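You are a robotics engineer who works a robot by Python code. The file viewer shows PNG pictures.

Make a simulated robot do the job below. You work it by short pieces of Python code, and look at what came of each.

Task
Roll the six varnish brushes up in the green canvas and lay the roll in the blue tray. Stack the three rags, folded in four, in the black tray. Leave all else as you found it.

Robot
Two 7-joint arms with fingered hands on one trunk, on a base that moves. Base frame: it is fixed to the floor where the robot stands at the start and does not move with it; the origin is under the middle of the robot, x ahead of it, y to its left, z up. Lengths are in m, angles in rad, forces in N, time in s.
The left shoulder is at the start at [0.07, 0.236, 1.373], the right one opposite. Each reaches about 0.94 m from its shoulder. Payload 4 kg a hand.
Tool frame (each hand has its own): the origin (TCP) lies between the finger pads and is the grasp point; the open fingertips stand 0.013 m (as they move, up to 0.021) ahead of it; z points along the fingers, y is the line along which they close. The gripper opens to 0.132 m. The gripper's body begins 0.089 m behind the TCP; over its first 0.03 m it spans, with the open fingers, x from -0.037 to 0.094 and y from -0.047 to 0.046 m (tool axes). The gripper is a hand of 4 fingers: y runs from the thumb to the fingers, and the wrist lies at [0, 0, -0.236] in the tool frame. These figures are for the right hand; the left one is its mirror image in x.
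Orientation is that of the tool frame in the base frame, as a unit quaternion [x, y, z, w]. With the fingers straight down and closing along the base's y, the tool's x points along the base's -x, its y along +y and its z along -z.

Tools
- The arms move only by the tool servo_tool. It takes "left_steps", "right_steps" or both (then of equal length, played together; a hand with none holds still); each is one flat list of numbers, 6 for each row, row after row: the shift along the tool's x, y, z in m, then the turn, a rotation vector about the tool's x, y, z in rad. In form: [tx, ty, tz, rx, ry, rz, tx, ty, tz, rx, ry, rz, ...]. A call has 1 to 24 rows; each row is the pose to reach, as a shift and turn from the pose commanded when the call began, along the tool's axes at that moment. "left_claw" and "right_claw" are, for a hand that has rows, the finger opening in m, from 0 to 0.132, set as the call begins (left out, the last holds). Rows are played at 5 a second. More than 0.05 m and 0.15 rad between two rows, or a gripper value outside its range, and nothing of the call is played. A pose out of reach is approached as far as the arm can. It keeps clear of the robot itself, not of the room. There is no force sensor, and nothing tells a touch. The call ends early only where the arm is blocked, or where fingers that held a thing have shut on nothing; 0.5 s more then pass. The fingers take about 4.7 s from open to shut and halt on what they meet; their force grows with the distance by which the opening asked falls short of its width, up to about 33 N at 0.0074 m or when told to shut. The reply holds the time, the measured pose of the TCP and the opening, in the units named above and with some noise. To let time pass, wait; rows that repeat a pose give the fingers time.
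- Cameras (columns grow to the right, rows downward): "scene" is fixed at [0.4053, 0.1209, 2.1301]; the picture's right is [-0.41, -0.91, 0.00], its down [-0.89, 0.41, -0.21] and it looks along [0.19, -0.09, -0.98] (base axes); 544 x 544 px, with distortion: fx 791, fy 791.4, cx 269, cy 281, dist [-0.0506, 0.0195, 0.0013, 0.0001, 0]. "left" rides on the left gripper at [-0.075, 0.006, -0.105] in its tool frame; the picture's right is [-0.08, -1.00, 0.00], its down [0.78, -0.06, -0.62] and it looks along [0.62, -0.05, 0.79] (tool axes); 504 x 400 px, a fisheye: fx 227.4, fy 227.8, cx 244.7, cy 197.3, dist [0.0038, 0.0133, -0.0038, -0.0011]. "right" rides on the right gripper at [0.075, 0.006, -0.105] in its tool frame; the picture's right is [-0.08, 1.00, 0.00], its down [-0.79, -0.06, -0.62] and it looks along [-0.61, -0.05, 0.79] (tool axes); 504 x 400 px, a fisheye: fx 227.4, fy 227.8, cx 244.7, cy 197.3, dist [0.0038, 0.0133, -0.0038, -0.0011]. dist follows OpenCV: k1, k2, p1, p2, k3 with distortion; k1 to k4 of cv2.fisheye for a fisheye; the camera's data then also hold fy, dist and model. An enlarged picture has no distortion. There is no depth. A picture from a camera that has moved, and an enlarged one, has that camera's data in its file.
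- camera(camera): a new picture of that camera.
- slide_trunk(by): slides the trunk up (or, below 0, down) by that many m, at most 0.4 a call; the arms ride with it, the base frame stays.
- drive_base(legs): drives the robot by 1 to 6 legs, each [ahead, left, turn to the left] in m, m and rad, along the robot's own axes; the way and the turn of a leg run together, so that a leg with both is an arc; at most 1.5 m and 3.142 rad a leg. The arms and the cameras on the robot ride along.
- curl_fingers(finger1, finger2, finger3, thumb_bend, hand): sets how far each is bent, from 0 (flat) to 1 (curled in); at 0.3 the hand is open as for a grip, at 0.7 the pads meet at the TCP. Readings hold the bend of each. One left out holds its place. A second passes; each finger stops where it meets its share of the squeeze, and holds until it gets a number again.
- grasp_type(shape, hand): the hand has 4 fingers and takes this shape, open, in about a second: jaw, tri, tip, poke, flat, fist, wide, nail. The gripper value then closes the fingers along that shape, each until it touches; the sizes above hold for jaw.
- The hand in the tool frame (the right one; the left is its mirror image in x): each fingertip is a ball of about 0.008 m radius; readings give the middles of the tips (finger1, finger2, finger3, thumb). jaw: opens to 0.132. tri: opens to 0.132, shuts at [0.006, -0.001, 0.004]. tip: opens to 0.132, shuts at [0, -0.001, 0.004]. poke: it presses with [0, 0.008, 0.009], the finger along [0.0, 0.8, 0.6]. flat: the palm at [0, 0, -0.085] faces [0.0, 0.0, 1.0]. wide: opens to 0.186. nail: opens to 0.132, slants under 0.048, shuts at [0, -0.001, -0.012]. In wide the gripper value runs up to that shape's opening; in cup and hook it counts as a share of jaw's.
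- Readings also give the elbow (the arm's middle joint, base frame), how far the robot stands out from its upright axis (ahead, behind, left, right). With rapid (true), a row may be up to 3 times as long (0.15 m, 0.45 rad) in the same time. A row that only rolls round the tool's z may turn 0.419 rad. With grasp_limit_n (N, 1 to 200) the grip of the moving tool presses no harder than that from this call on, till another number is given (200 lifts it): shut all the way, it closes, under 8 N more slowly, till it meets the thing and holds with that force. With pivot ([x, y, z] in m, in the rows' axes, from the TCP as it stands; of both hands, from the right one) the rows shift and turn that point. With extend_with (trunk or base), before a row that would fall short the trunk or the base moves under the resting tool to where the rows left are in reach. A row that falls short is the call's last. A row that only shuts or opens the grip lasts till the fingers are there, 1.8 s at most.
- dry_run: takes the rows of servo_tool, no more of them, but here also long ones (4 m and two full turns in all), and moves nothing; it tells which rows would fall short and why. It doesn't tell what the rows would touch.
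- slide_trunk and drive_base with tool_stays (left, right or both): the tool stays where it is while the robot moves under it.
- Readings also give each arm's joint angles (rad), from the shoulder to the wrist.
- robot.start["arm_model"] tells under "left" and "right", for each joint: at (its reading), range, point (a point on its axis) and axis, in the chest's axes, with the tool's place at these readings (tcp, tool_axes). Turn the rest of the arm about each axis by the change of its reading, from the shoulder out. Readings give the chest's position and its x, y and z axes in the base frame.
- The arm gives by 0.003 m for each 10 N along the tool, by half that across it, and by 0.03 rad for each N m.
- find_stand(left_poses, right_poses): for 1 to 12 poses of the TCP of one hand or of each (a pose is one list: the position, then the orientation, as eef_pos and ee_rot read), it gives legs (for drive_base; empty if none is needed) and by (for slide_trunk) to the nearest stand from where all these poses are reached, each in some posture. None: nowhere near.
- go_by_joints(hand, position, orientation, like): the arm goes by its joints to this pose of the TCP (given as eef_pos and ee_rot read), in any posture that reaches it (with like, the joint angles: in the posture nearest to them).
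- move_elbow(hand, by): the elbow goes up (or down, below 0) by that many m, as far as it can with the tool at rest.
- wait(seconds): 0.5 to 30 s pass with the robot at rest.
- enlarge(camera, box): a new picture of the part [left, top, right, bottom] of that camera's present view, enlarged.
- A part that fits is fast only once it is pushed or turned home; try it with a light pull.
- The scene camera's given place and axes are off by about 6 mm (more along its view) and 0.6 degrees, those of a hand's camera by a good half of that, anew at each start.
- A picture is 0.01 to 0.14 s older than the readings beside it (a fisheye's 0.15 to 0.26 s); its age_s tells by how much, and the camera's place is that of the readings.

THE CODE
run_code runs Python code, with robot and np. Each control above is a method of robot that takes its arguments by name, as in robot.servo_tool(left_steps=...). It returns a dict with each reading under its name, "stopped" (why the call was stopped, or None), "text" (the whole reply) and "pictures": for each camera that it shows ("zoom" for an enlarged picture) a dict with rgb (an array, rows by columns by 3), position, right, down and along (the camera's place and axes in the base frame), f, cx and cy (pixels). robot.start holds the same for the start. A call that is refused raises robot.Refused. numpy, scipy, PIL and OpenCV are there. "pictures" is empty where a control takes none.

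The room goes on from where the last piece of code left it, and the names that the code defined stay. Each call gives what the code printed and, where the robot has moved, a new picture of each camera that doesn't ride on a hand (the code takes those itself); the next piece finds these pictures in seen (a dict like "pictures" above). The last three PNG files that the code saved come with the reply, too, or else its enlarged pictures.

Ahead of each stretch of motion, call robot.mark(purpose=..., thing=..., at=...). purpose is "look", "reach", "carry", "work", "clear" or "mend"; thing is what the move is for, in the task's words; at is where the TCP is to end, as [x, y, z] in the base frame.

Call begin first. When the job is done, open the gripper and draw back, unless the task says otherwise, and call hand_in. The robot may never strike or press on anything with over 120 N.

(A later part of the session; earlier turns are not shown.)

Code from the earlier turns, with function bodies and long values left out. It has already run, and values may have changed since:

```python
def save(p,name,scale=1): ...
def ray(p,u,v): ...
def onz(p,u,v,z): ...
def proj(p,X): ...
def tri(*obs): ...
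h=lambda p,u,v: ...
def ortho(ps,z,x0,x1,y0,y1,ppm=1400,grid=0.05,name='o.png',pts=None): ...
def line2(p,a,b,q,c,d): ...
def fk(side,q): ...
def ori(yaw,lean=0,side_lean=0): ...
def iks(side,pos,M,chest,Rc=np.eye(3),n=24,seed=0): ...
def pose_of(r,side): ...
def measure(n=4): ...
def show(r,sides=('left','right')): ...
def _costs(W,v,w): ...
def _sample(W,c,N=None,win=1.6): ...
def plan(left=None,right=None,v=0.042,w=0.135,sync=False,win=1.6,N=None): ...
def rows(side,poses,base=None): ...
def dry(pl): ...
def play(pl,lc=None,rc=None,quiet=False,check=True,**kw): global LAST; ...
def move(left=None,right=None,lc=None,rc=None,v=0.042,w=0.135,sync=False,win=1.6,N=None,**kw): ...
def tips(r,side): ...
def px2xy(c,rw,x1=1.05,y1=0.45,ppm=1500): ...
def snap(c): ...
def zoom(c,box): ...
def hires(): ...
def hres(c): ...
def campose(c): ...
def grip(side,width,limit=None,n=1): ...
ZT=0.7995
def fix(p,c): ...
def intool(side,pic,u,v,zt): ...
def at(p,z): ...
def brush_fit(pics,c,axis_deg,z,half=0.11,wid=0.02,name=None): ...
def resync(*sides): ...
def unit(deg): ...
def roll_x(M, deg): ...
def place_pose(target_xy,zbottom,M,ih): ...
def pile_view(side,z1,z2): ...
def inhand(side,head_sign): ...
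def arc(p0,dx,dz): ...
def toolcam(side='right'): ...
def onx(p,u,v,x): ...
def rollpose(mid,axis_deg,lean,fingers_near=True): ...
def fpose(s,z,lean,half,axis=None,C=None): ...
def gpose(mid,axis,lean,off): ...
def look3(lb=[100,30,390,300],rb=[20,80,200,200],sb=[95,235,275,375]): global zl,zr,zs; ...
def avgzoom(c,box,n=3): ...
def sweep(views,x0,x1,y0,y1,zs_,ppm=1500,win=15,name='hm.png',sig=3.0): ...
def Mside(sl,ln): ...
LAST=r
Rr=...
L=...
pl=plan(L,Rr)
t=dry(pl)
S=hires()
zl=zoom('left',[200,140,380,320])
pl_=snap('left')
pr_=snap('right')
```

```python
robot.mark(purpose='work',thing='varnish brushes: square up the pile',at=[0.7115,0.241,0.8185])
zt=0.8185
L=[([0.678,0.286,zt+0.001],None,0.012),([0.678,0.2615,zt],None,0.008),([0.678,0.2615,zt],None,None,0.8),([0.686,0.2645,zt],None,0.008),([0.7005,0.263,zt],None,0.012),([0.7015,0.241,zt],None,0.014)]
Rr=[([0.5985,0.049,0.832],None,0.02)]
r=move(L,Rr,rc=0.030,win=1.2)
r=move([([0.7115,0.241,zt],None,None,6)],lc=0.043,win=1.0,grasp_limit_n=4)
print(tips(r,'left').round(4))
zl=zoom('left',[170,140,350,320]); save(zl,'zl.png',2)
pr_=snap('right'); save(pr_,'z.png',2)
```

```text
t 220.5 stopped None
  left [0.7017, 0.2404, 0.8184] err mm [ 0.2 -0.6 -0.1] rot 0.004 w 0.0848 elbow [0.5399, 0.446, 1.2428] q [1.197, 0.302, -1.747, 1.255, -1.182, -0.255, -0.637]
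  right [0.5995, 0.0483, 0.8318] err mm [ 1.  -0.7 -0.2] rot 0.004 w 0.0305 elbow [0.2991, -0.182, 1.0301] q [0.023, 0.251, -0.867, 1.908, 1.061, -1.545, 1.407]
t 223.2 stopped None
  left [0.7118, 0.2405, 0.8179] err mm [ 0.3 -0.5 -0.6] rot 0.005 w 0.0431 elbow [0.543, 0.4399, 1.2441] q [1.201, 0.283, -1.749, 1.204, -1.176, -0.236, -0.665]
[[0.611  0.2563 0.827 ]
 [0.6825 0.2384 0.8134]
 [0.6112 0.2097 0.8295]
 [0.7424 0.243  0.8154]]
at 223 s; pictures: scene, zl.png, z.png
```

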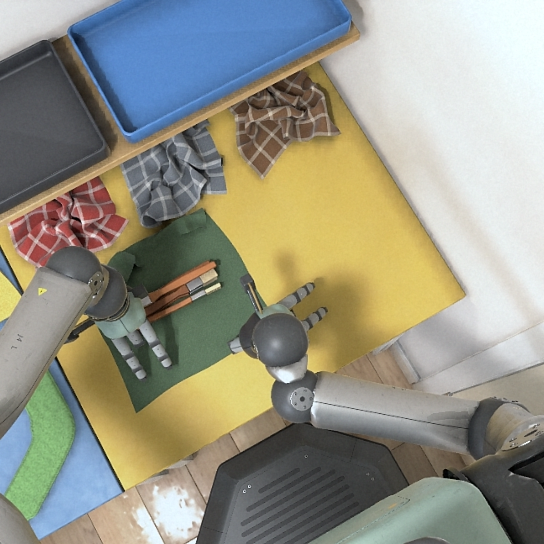

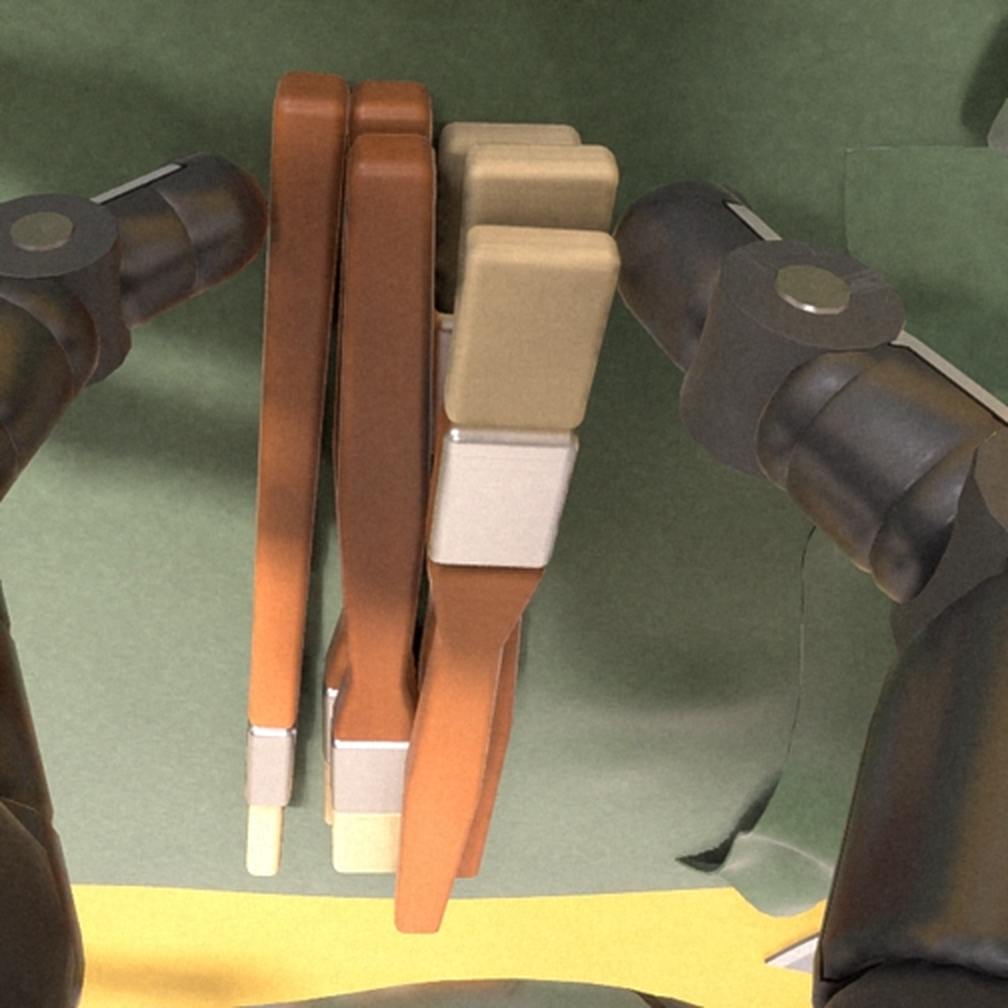

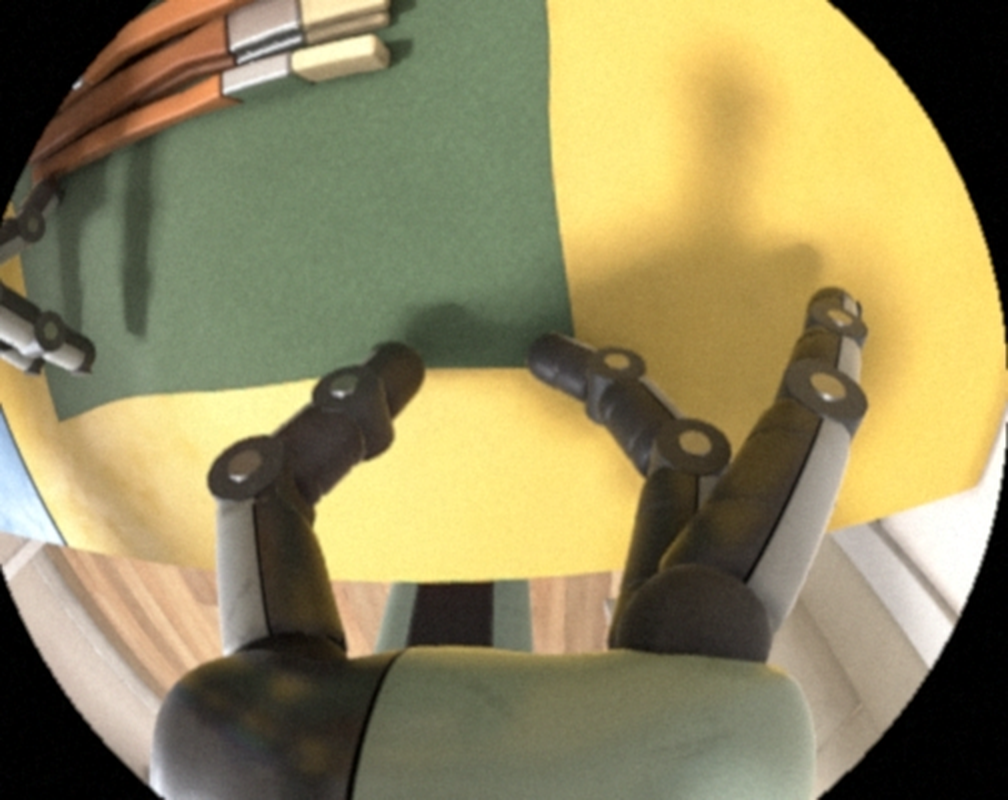

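```python
robot.mark(purpose='reach',thing='green canvas: near corners',at=[0.583,0.2595,0.8125])
L=[([0.7115,0.241,0.848],None,0.016),([0.675,0.248,0.866],ori(160,4)),([0.592,0.2595,0.852],ori(104,14)),([0.583,0.2595,0.836],ori(99,15),0.016)]
r=move(L)
print(tips(r,'left').round(4))
pl_=snap('left'); save(pl_,'zl.png',2)
pr_=snap('right')
ortho([pl_],0.803,0.54,0.64,0.20,0.32,ppm=6000,grid=0.01,name='o2.png',pts=tips(r,'left')[[1,3]]);
S=hires(); ortho(S,ZT+0.003,0.52,0.90,-0.04,0.34,ppm=2500,grid=0.02,name='o.png');
```

```text
t 226.9 stopped None
  left [0.5835, 0.2587, 0.8353] err mm [ 0.5 -0.8 -0.7] rot 0.001 w 0.0431 elbow [0.5269, 0.508, 1.277] q [1.319, 0.48, -2.094, 1.957, -0.99, -0.698, -1.67]
[[0.5879 0.3602 0.8482]
 [0.5802 0.2878 0.8304]
 [0.5424 0.3562 0.8385]
 [0.5891 0.2285 0.8335]]
at 227 s; pictures: scene, zl.png, o2.png, o.png
```

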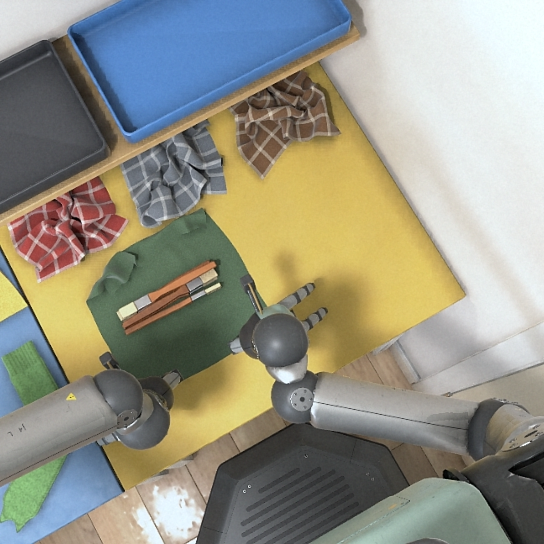

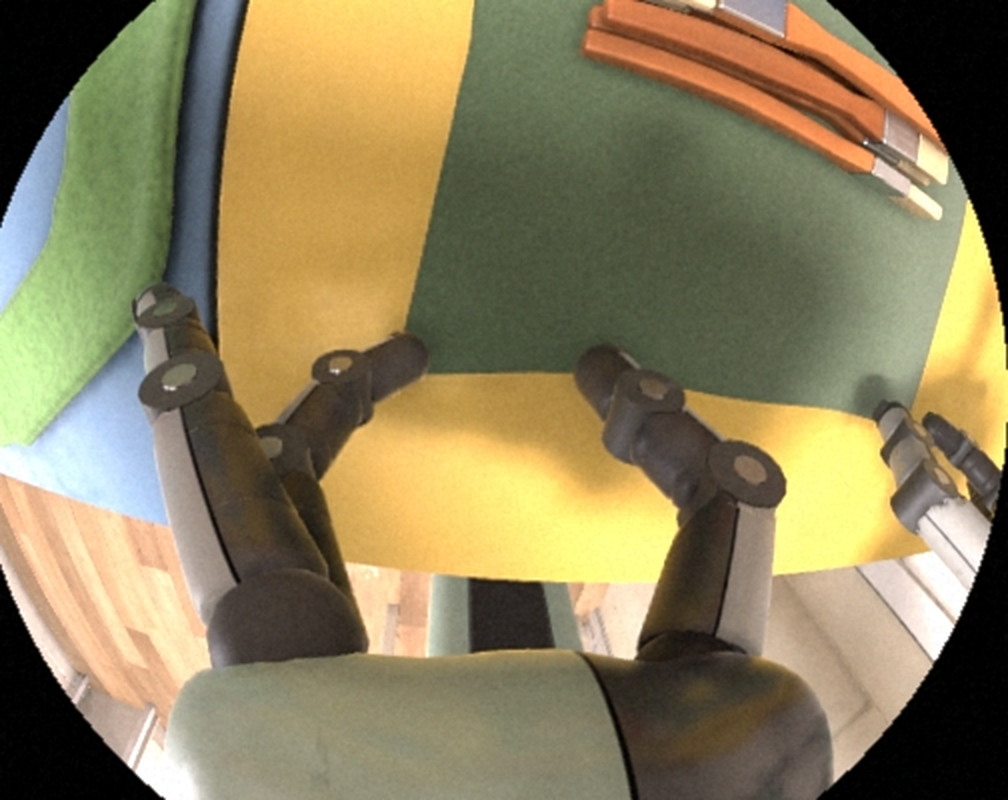

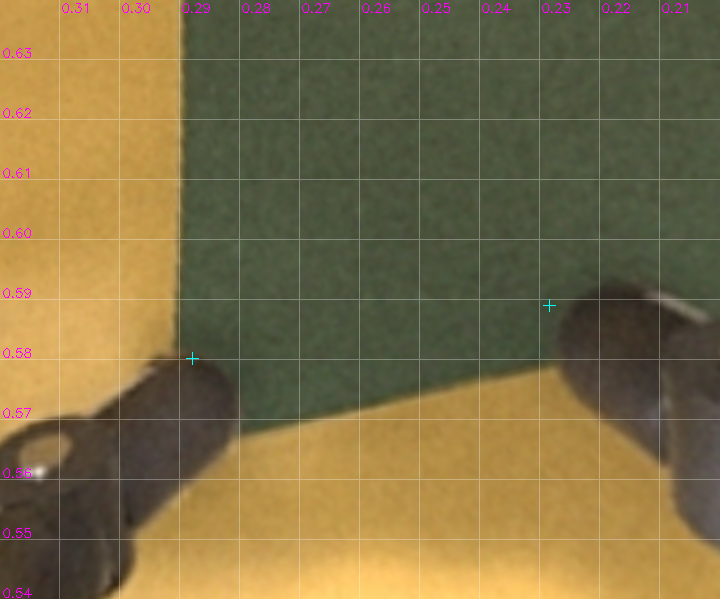

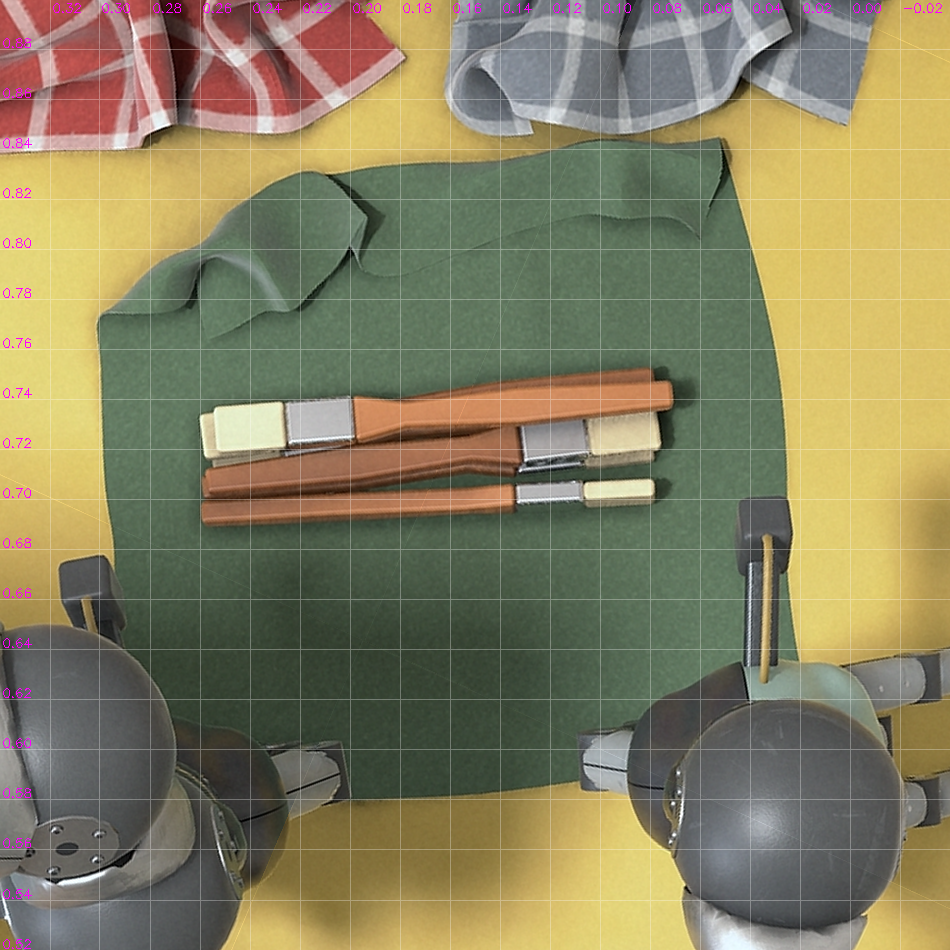

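```python
print(LAST['right_fingertips'])
robot.mark(purpose='reach',thing='green canvas: near corners',at=[0.582,0.259,0.813])
ML=ori(99,12,-2.5); MR=ori(-86,12,2.5)
pL=np.array([0.582,0.2585,0.8128]); pR=np.array([0.5995,0.048,0.8122])
r=move([(pL+[0,0,0.006],ML,0.008),(pL,None,0.004)],[(pR+[0,0,0.006],MR,0.008),(pR,None,0.004)],lc=0.030,win=1.0,sync=True,grasp_limit_n=20)
print(tips(r,'left').round(4)); print(tips(r,'right').round(4))
```

```text
[[0.0226, 0.1024, -0.0125], [0.0007, 0.0228, 0.0049], [-0.0237, 0.1019, -0.012], [-0.0002, -0.0252, 0.0034]]
t 228.4 stopped None
  left [0.5827, 0.2563, 0.8145] err mm [ 0.7 -2.2  1.7] rot 0.006 w 0.0297 elbow [0.532, 0.49, 1.266] q [1.288, 0.426, -2.091, 1.859, -1.011, -0.637, -1.682]
  right [0.6005, 0.0479, 0.8145] err mm [ 1.  -0.1  2.3] rot 0.011 w 0.0302 elbow [0.31, -0.1728, 1.0298] q [0.059, 0.23, -0.883, 1.82, 1.051, -1.569, 1.422]
[[0.5859 0.3608 0.834 ]
 [0.5804 0.2794 0.8101]
 [0.543  0.3506 0.8205]
 [0.5865 0.2326 0.8104]]
[[ 0.6268 -0.0523  0.8352]
 [ 0.6038  0.0251  0.8107]
 [ 0.5818 -0.0552  0.8247]
 [ 0.5992  0.0721  0.8111]]
at 228 s; pictures: scene
```

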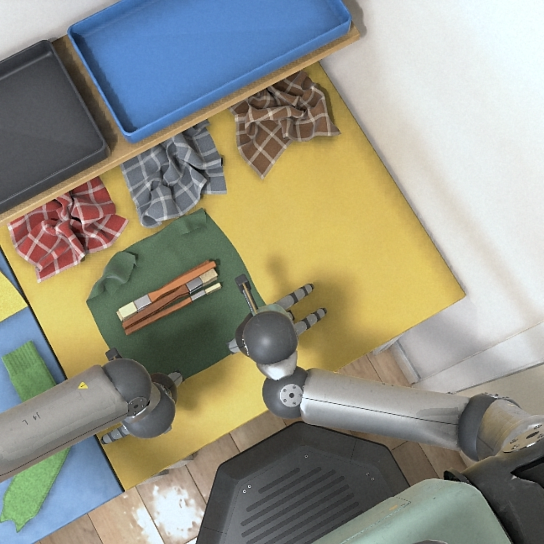

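```python
robot.mark(purpose='work',thing='green canvas: fold the near flap over the brushes',at=[0.60,0.247,0.845])
qL=pL+0.012*unit(-81); qR=pR+0.012*unit(94)
r=move([(qL,None,None,5.5),(qL,None,None,2)],[(qR,None,None,5.5),(qR,None,None,2)],lc=0,rc=0,win=1.0,grasp_limit_n=20)
r=move([(qL+[0.002,0,0.012],None,0.008),(qL+[0.010,0,0.034],None,0.014)],[(qR+[0.002,0,0.012],None,0.008),(qR+[0.010,0,0.034],None,0.014)],win=1.0)
pl_=snap('left'); pr_=snap('right'); pl_=snap('left'); save(pl_,'zl.png',2); save(pr_,'z.png',2)
```

```text
t 230.7 stopped None
  left [0.5845, 0.2461, 0.8148] err mm [ 0.6 -0.5  2. ] rot 0.004 w 0.0 elbow [0.5359, 0.4792, 1.263] q [1.283, 0.391, -2.08, 1.84, -1.037, -0.632, -1.656]
  right [0.5995, 0.0616, 0.8156] err mm [0.8 1.6 3.4] rot 0.007 w 0.0 elbow [0.32, -0.1689, 1.0308] q [0.093, 0.225, -0.93, 1.801, 1.058, -1.587, 1.459]
t 232.3 stopped None
  left [0.5944, 0.2458, 0.8466] err mm [ 0.5 -0.8 -0.2] rot 0.001 w 0.0 elbow [0.5411, 0.4842, 1.283] q [1.342, 0.405, -2.042, 1.895, -1.114, -0.588, -1.602]
  right [0.6092, 0.0589, 0.8454] err mm [ 0.5 -1.1 -0.8] rot 0.001 w 0.0 elbow [0.3561, -0.191, 1.0419] q [0.202, 0.298, -1.025, 1.864, 1.061, -1.71, 1.55]
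at 232 s; pictures: scene, zl.png, z.png
```

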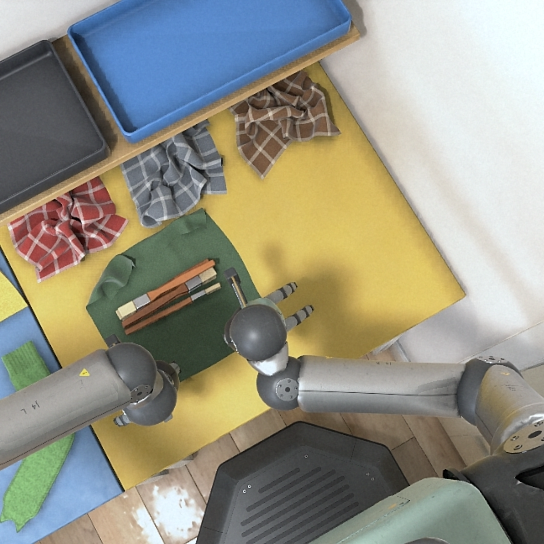

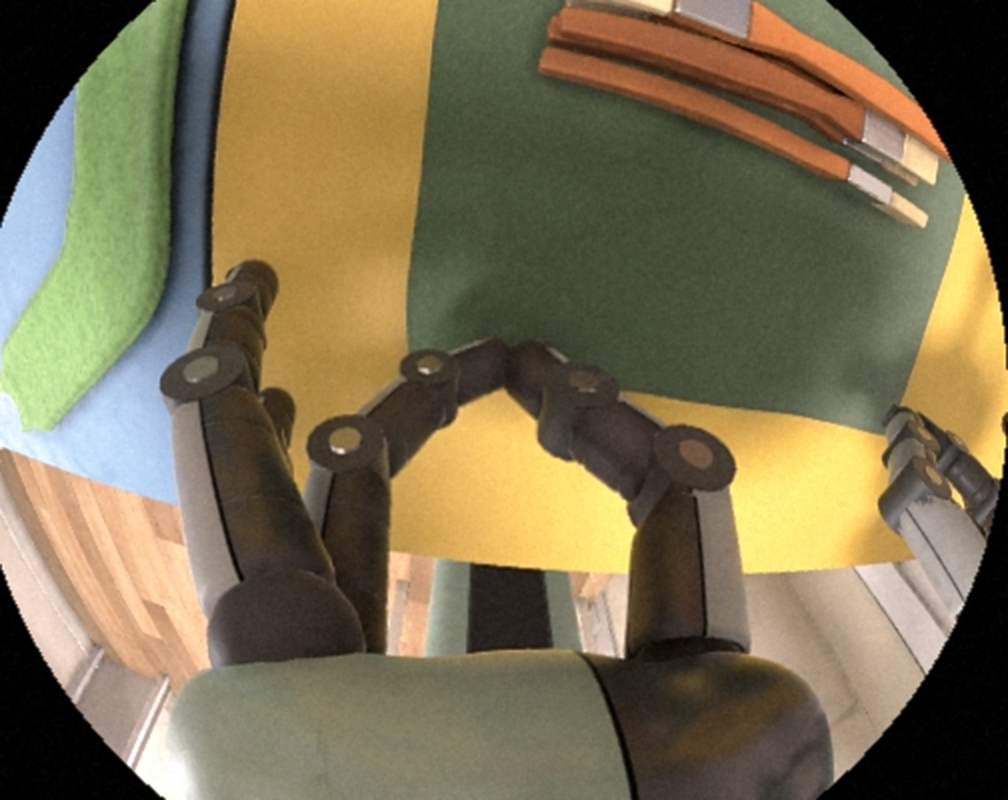

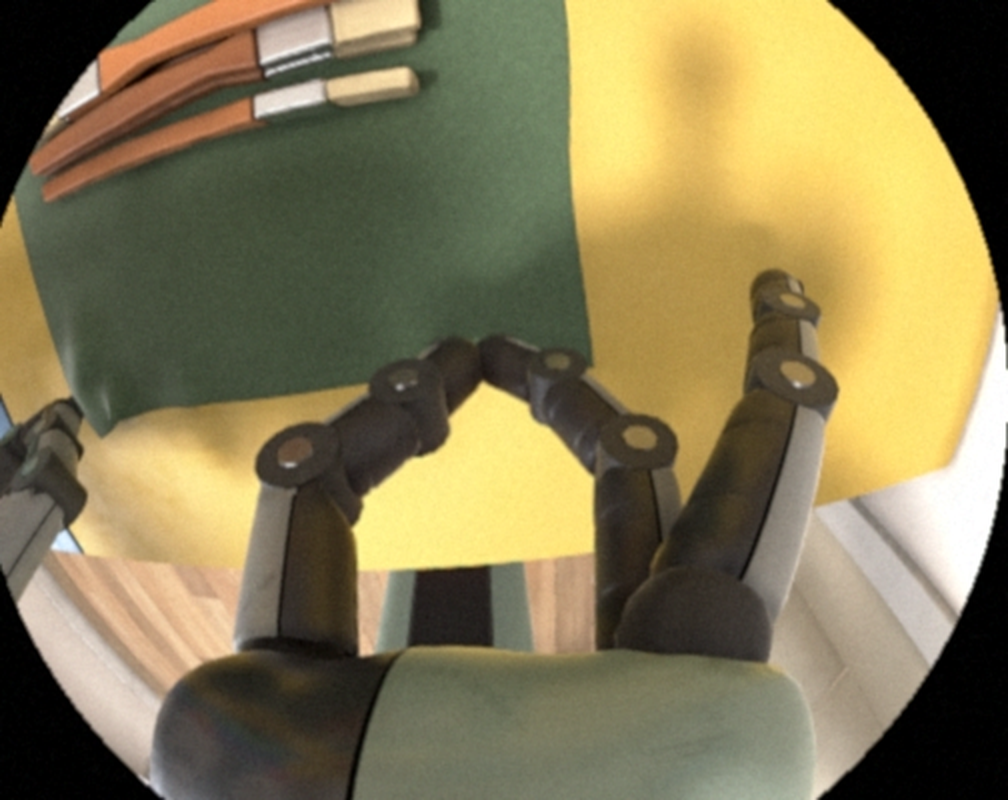

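```python
print(LAST['left_fingertips'],LAST['right_fingertips'],LAST['left_bend'],LAST['right_bend'])
zl=zoom('left',[170,110,350,260]); save(zl,'zl.png',2)
zr=zoom('right',[0,150,110,260]); save(zr,'z.png',2)
ortho([snap('right')],ZT+0.002,0.55,0.75,-0.02,0.31,ppm=3000,grid=0.02,name='o2.png');
```

```text
[[-0.0228, 0.0734, 0.0055], [0.0003, 0.0031, 0.0047], [0.0228, 0.076, 0.0036], [-0.0007, -0.0084, 0.0024]] [[0.023, 0.0867, -0.0018], [-0.0005, 0.0057, 0.006], [-0.0232, 0.0912, -0.0028], [-0.0002, -0.0073, 0.0043]] [0.3, 0.72, 0.28, 0.69] [0.18, 0.7, 0.12, 0.7]
at 232 s; pictures: zl.png, z.png, o2.png
```

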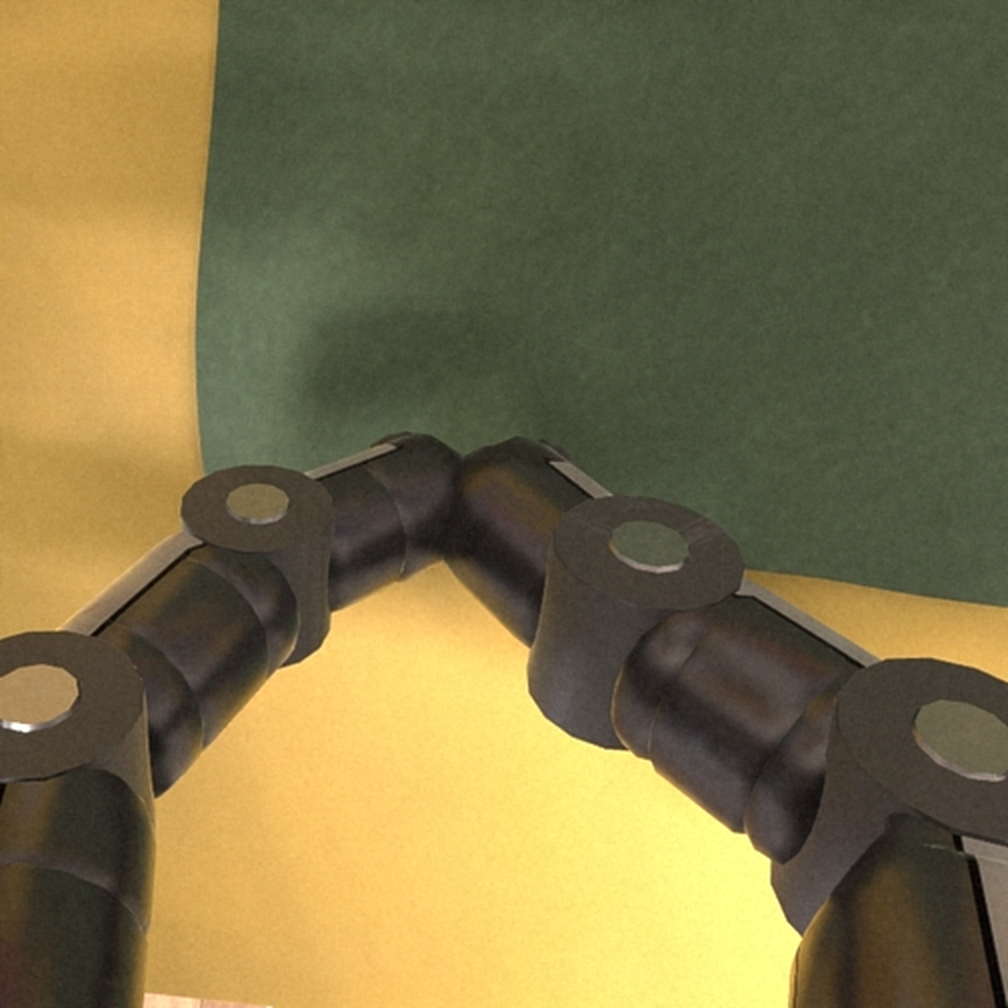

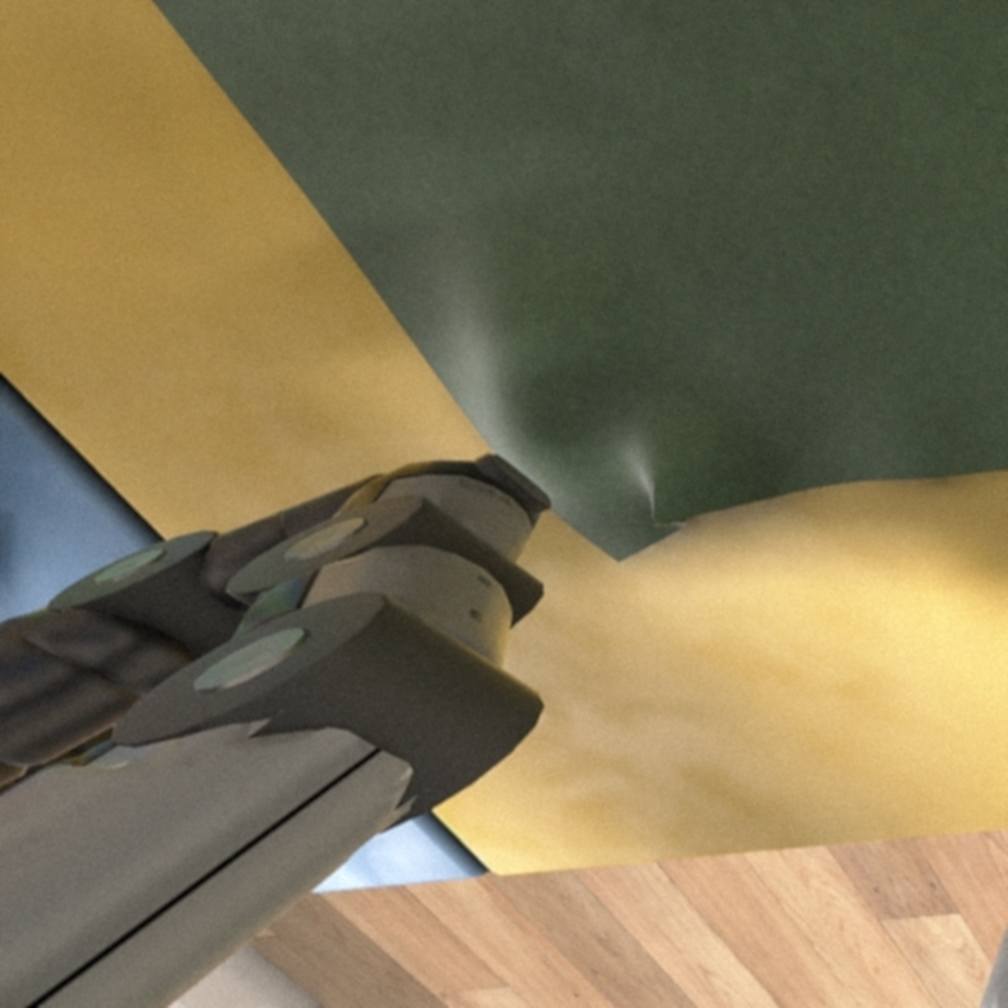

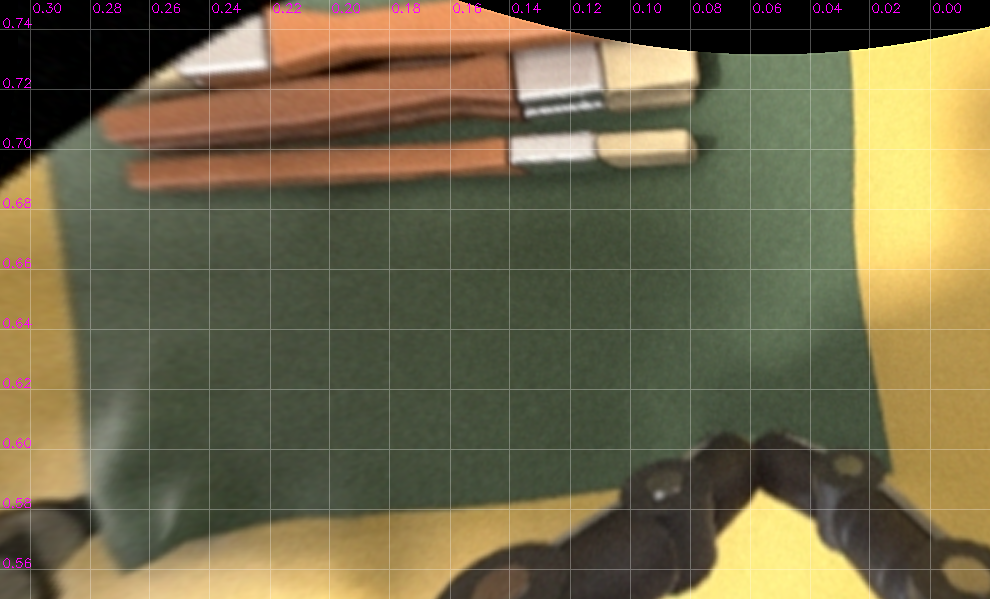

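```python
def sep(side,r=None):
    t=np.array((r or LAST)[side+'_fingertips']); return round(float(np.linalg.norm(t[1]-t[3])),4)
robot.mark(purpose='mend',thing='green canvas: near corners, pinch again',at=[0.585,0.258,0.813])
ML=ori(97,8); MR=ori(-86,8)
pL=np.array([0.5845,0.2575,0.8122]); pR=np.array([0.5995,0.0495,0.8115])
r=move([(pL+[0,0,0.016],ML,None,5),(pL+[0,0,0.005],None,0.008),(pL,None,0.004)],[(pR+[0,0,0.016],MR,None,5),(pR+[0,0,0.005],None,0.008),(pR,None,0.004)],lc=0.040,rc=0.040,win=1.0,sync=True)
print(tips(r,'left').round(4)); print(tips(r,'right').round(4))
qL=pL+0.013*unit(-83); qR=pR+0.013*unit(94)
r=move([(qL,None,None,7),(qL,None,None,2)],[(qR,None,None,7),(qR,None,None,2)],lc=0,rc=0,win=1.0,grasp_limit_n=20)
print(sep('left'),sep('right'))
zl=zoom('left',[170,110,350,260]); zr=zoom('right',[160,110,340,260]); save(zl,'zl.png',1.5); save(zr,'z.png',1.5)
```

```text
t 234.8 stopped None
  left [0.5855, 0.2568, 0.814] err mm [ 1.  -0.7  1.8] rot 0.008 w 0.0417 elbow [0.528, 0.5, 1.2681] q [1.29, 0.456, -2.066, 1.829, -0.988, -0.536, -1.778]
  right [0.5999, 0.0487, 0.8135] err mm [ 0.4 -0.8  2. ] rot 0.003 w 0.0412 elbow [0.307, -0.156, 1.028] q [0.047, 0.175, -0.791, 1.792, 1.054, -1.63, 1.328]
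[[0.5937 0.3608 0.8291]
 [0.5826 0.2849 0.8092]
 [0.5482 0.3549 0.8225]
 [0.5897 0.2278 0.811 ]]
[[ 0.6281 -0.0475  0.8245]
 [ 0.6026  0.0198  0.8083]
 [ 0.5829 -0.0559  0.8222]
 [ 0.5986  0.0794  0.8104]]
t 239.5 stopped None
  left [0.5864, 0.2442, 0.8137] err mm [ 0.3 -0.4  1.5] rot 0.008 w 0.0 elbow [0.5319, 0.489, 1.2651] q [1.285, 0.422, -2.054, 1.812, -1.004, -0.532, -1.758]
  right [0.6, 0.0615, 0.8143] err mm [ 1.4 -1.   2.8] rot 0.004 w 0.0003 elbow [0.3129, -0.1511, 1.0281] q [0.068, 0.162, -0.822, 1.777, 1.056, -1.635, 1.353]
0.0114 0.0148
at 240 s; pictures: scene, zl.png, z.png
```

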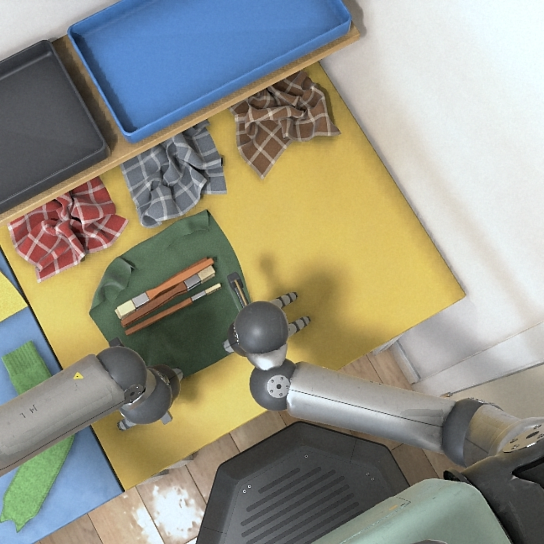

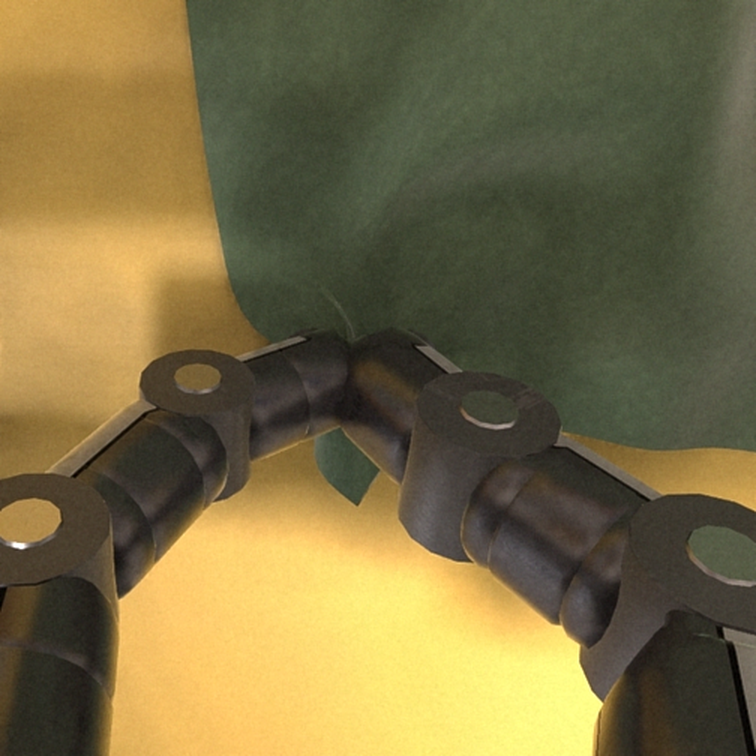

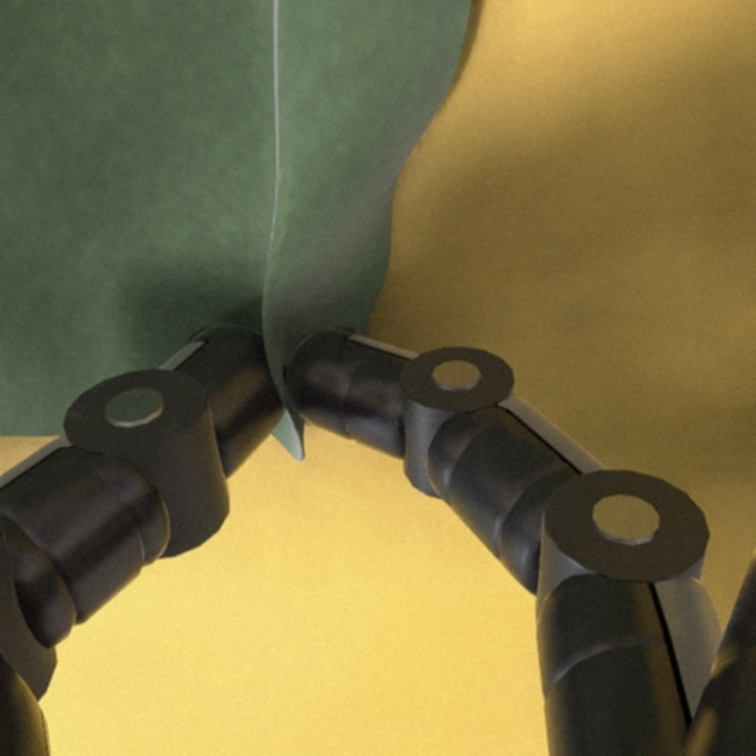

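```python
pl_=snap('left'); save(pl_,'zl.png',2)
zr=zoom('right',[0,60,200,260]); save(zr,'z.png',2)
zs=zoom('scene',[70,260,270,420]); save(zs,'s.png',2)
```

```text
at 240 s; pictures: zl.png, z.png, s.png
```

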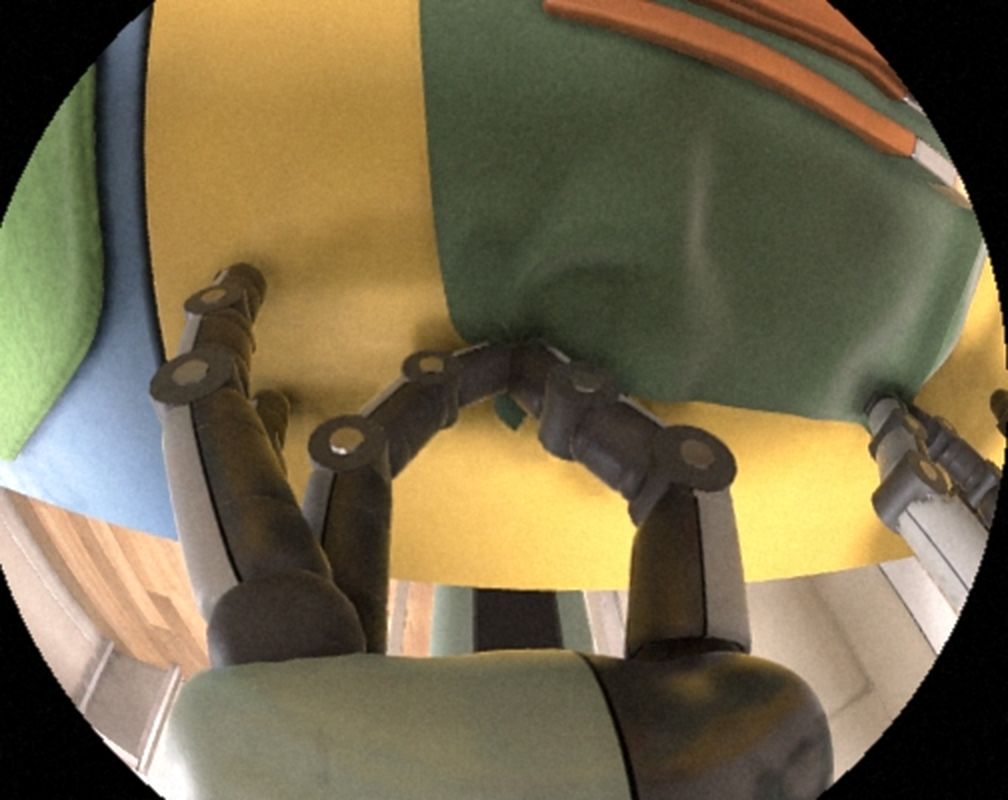

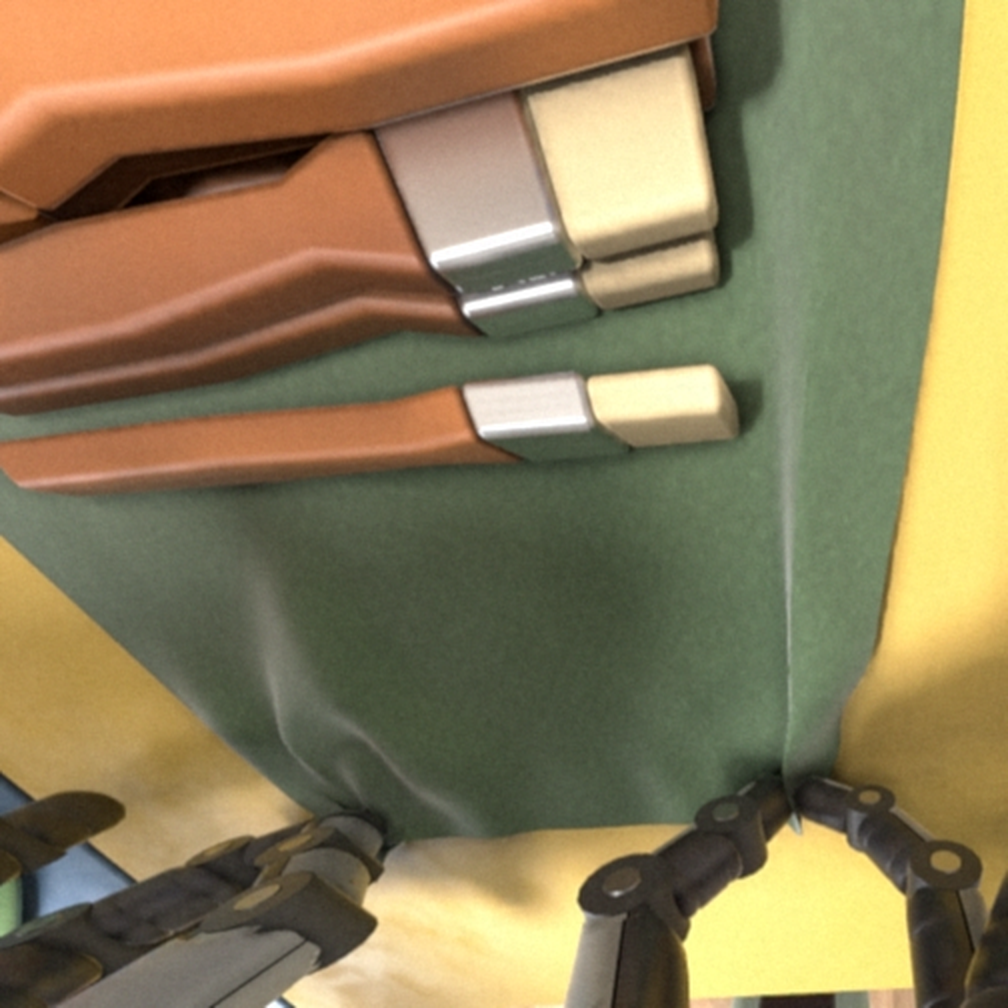

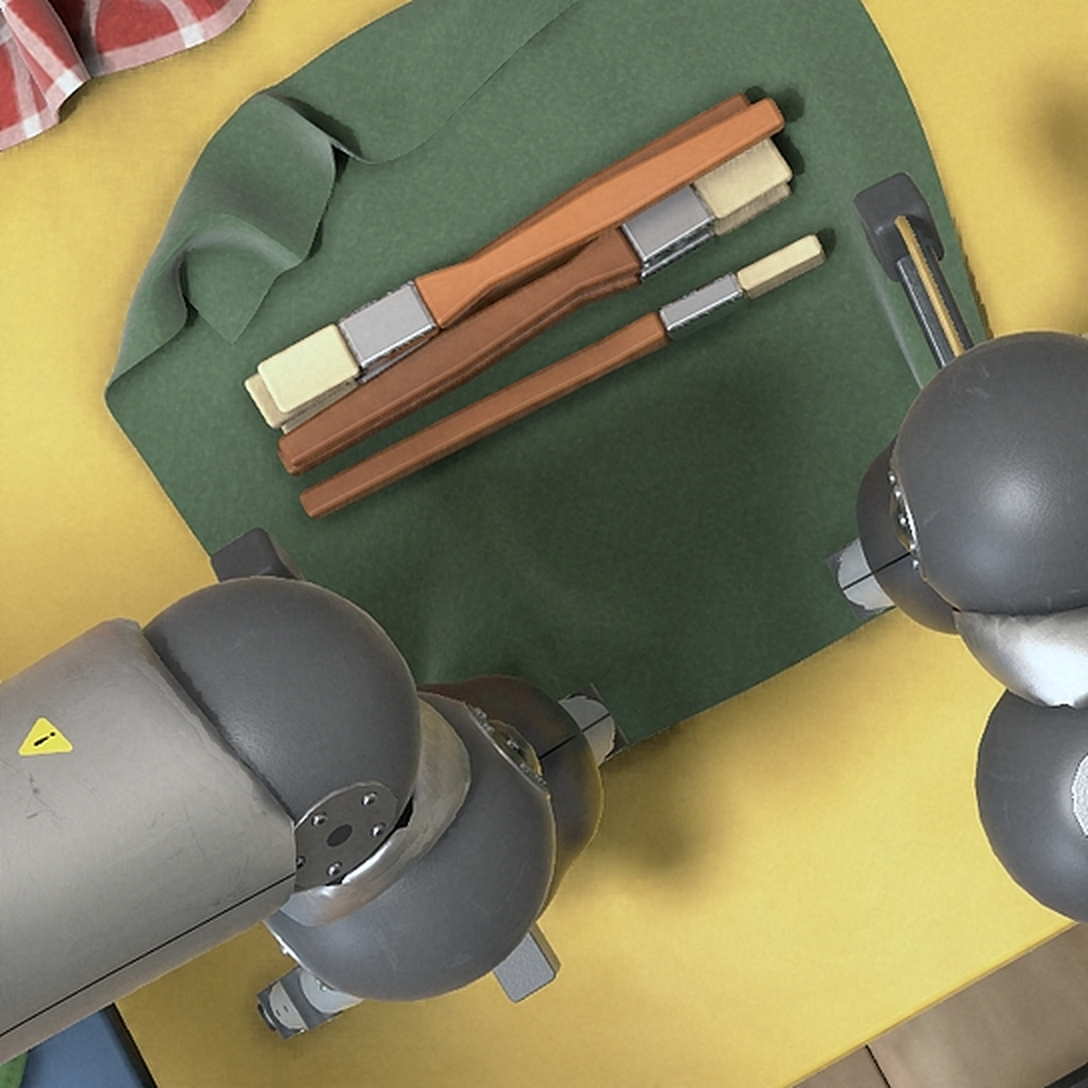

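```python
robot.mark(purpose='work',thing='green canvas: lift the near flap',at=[0.592,0.244,0.834])
r=move([(qL+[0.001,0,0.010],None,0.008),(qL+[0.006,0,0.024],None,0.012)],[(qR+[0.001,0,0.010],None,0.008),(qR+[0.006,0,0.024],None,0.012)],win=1.0)
print(sep('left'),sep('right'))
pr_=snap('right'); pl_=snap('left');  save(pl_,'zl.png',2); save(pr_,'z.png',2)
```

```text
t 240.9 stopped None
  left [0.5926, 0.244, 0.8356] err mm [ 0.5 -0.6 -0.6] rot 0.007 w 0.0 elbow [0.535, 0.4929, 1.279] q [1.325, 0.435, -2.03, 1.854, -1.054, -0.51, -1.719]
  right [0.6055, 0.0616, 0.835] err mm [ 0.9 -0.9 -0.5] rot 0.003 w 0.0 elbow [0.3361, -0.167, 1.0329] q [0.136, 0.22, -0.89, 1.82, 1.058, -1.721, 1.424]
0.0113 0.0163
at 241 s; pictures: scene, zl.png, z.png
```

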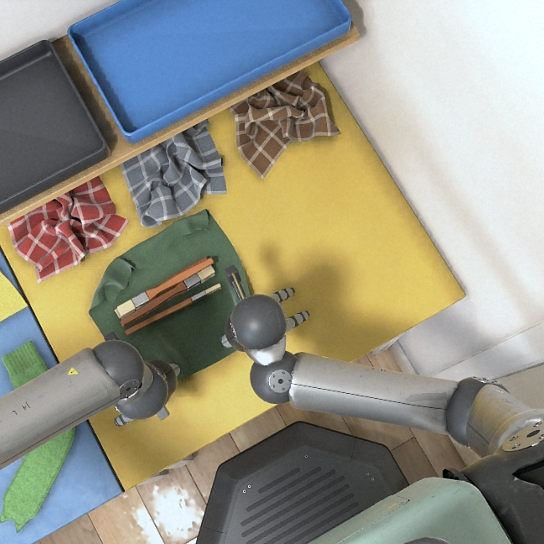

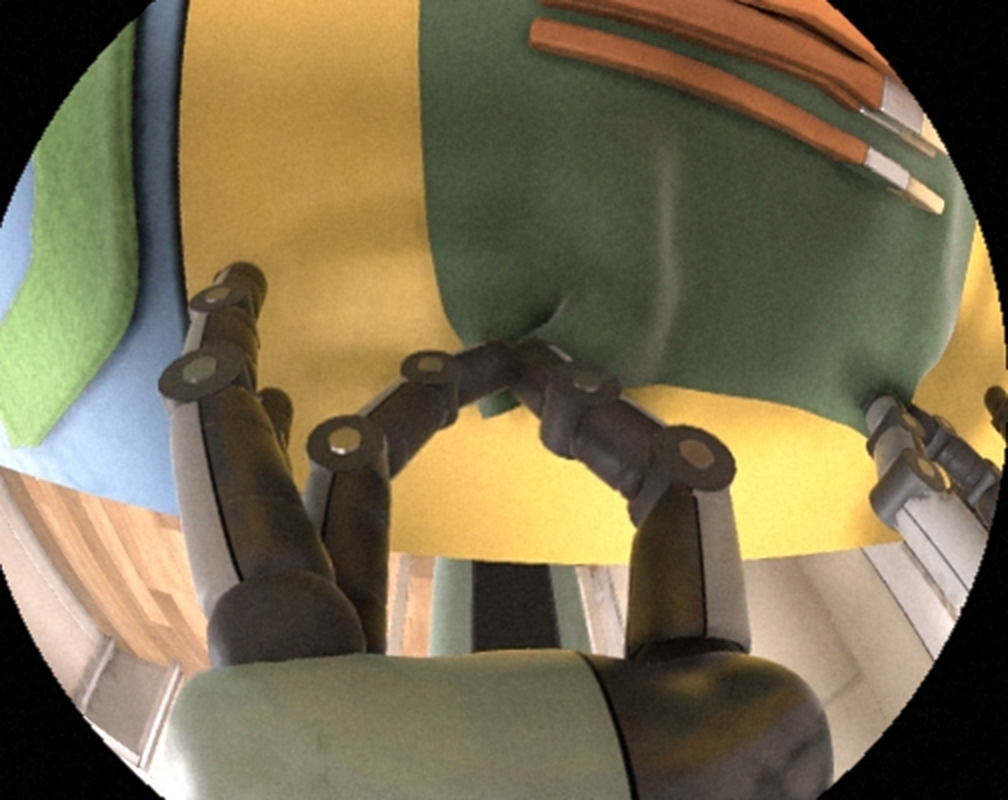

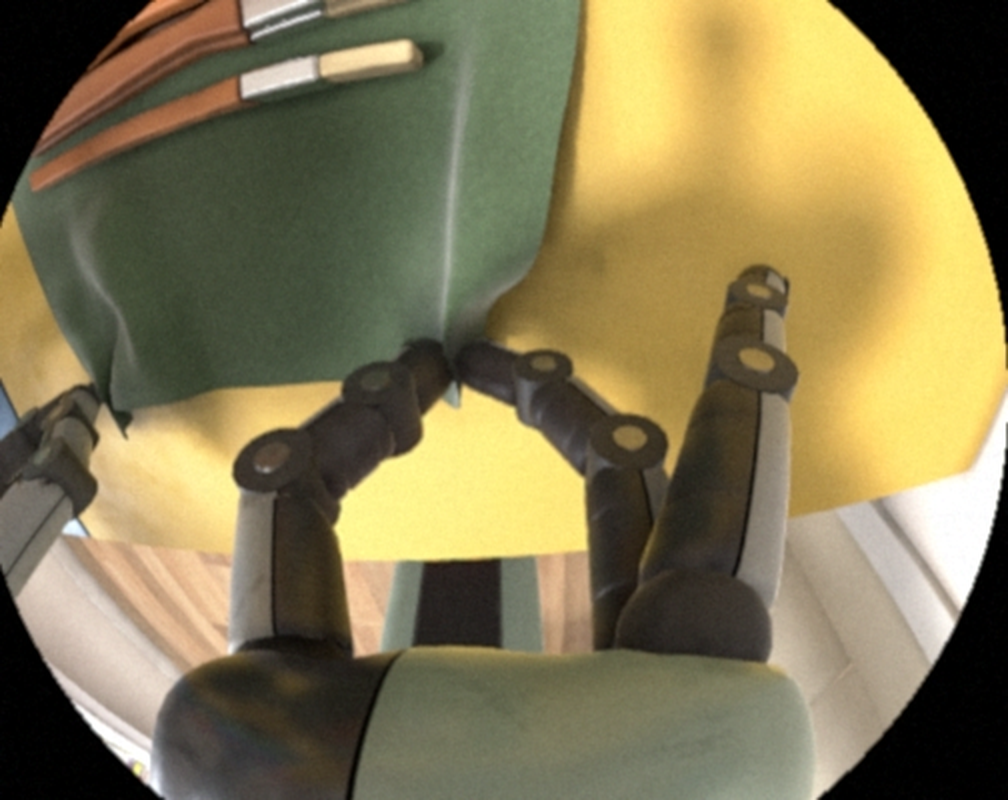

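```python
zl=zoom('left',[190,100,370,240]); save(zl,'zl.png',2)
zr=zoom('right',[10,90,130,240]); save(zr,'z.png',2)
ortho([zl],0.805,0.54,0.68,0.14,0.30,ppm=5500,grid=0.01,name='o2.png',pts=tips(LAST,'left')[[1,3]]);
```

```text
at 241 s; pictures: zl.png, z.png, o2.png
```

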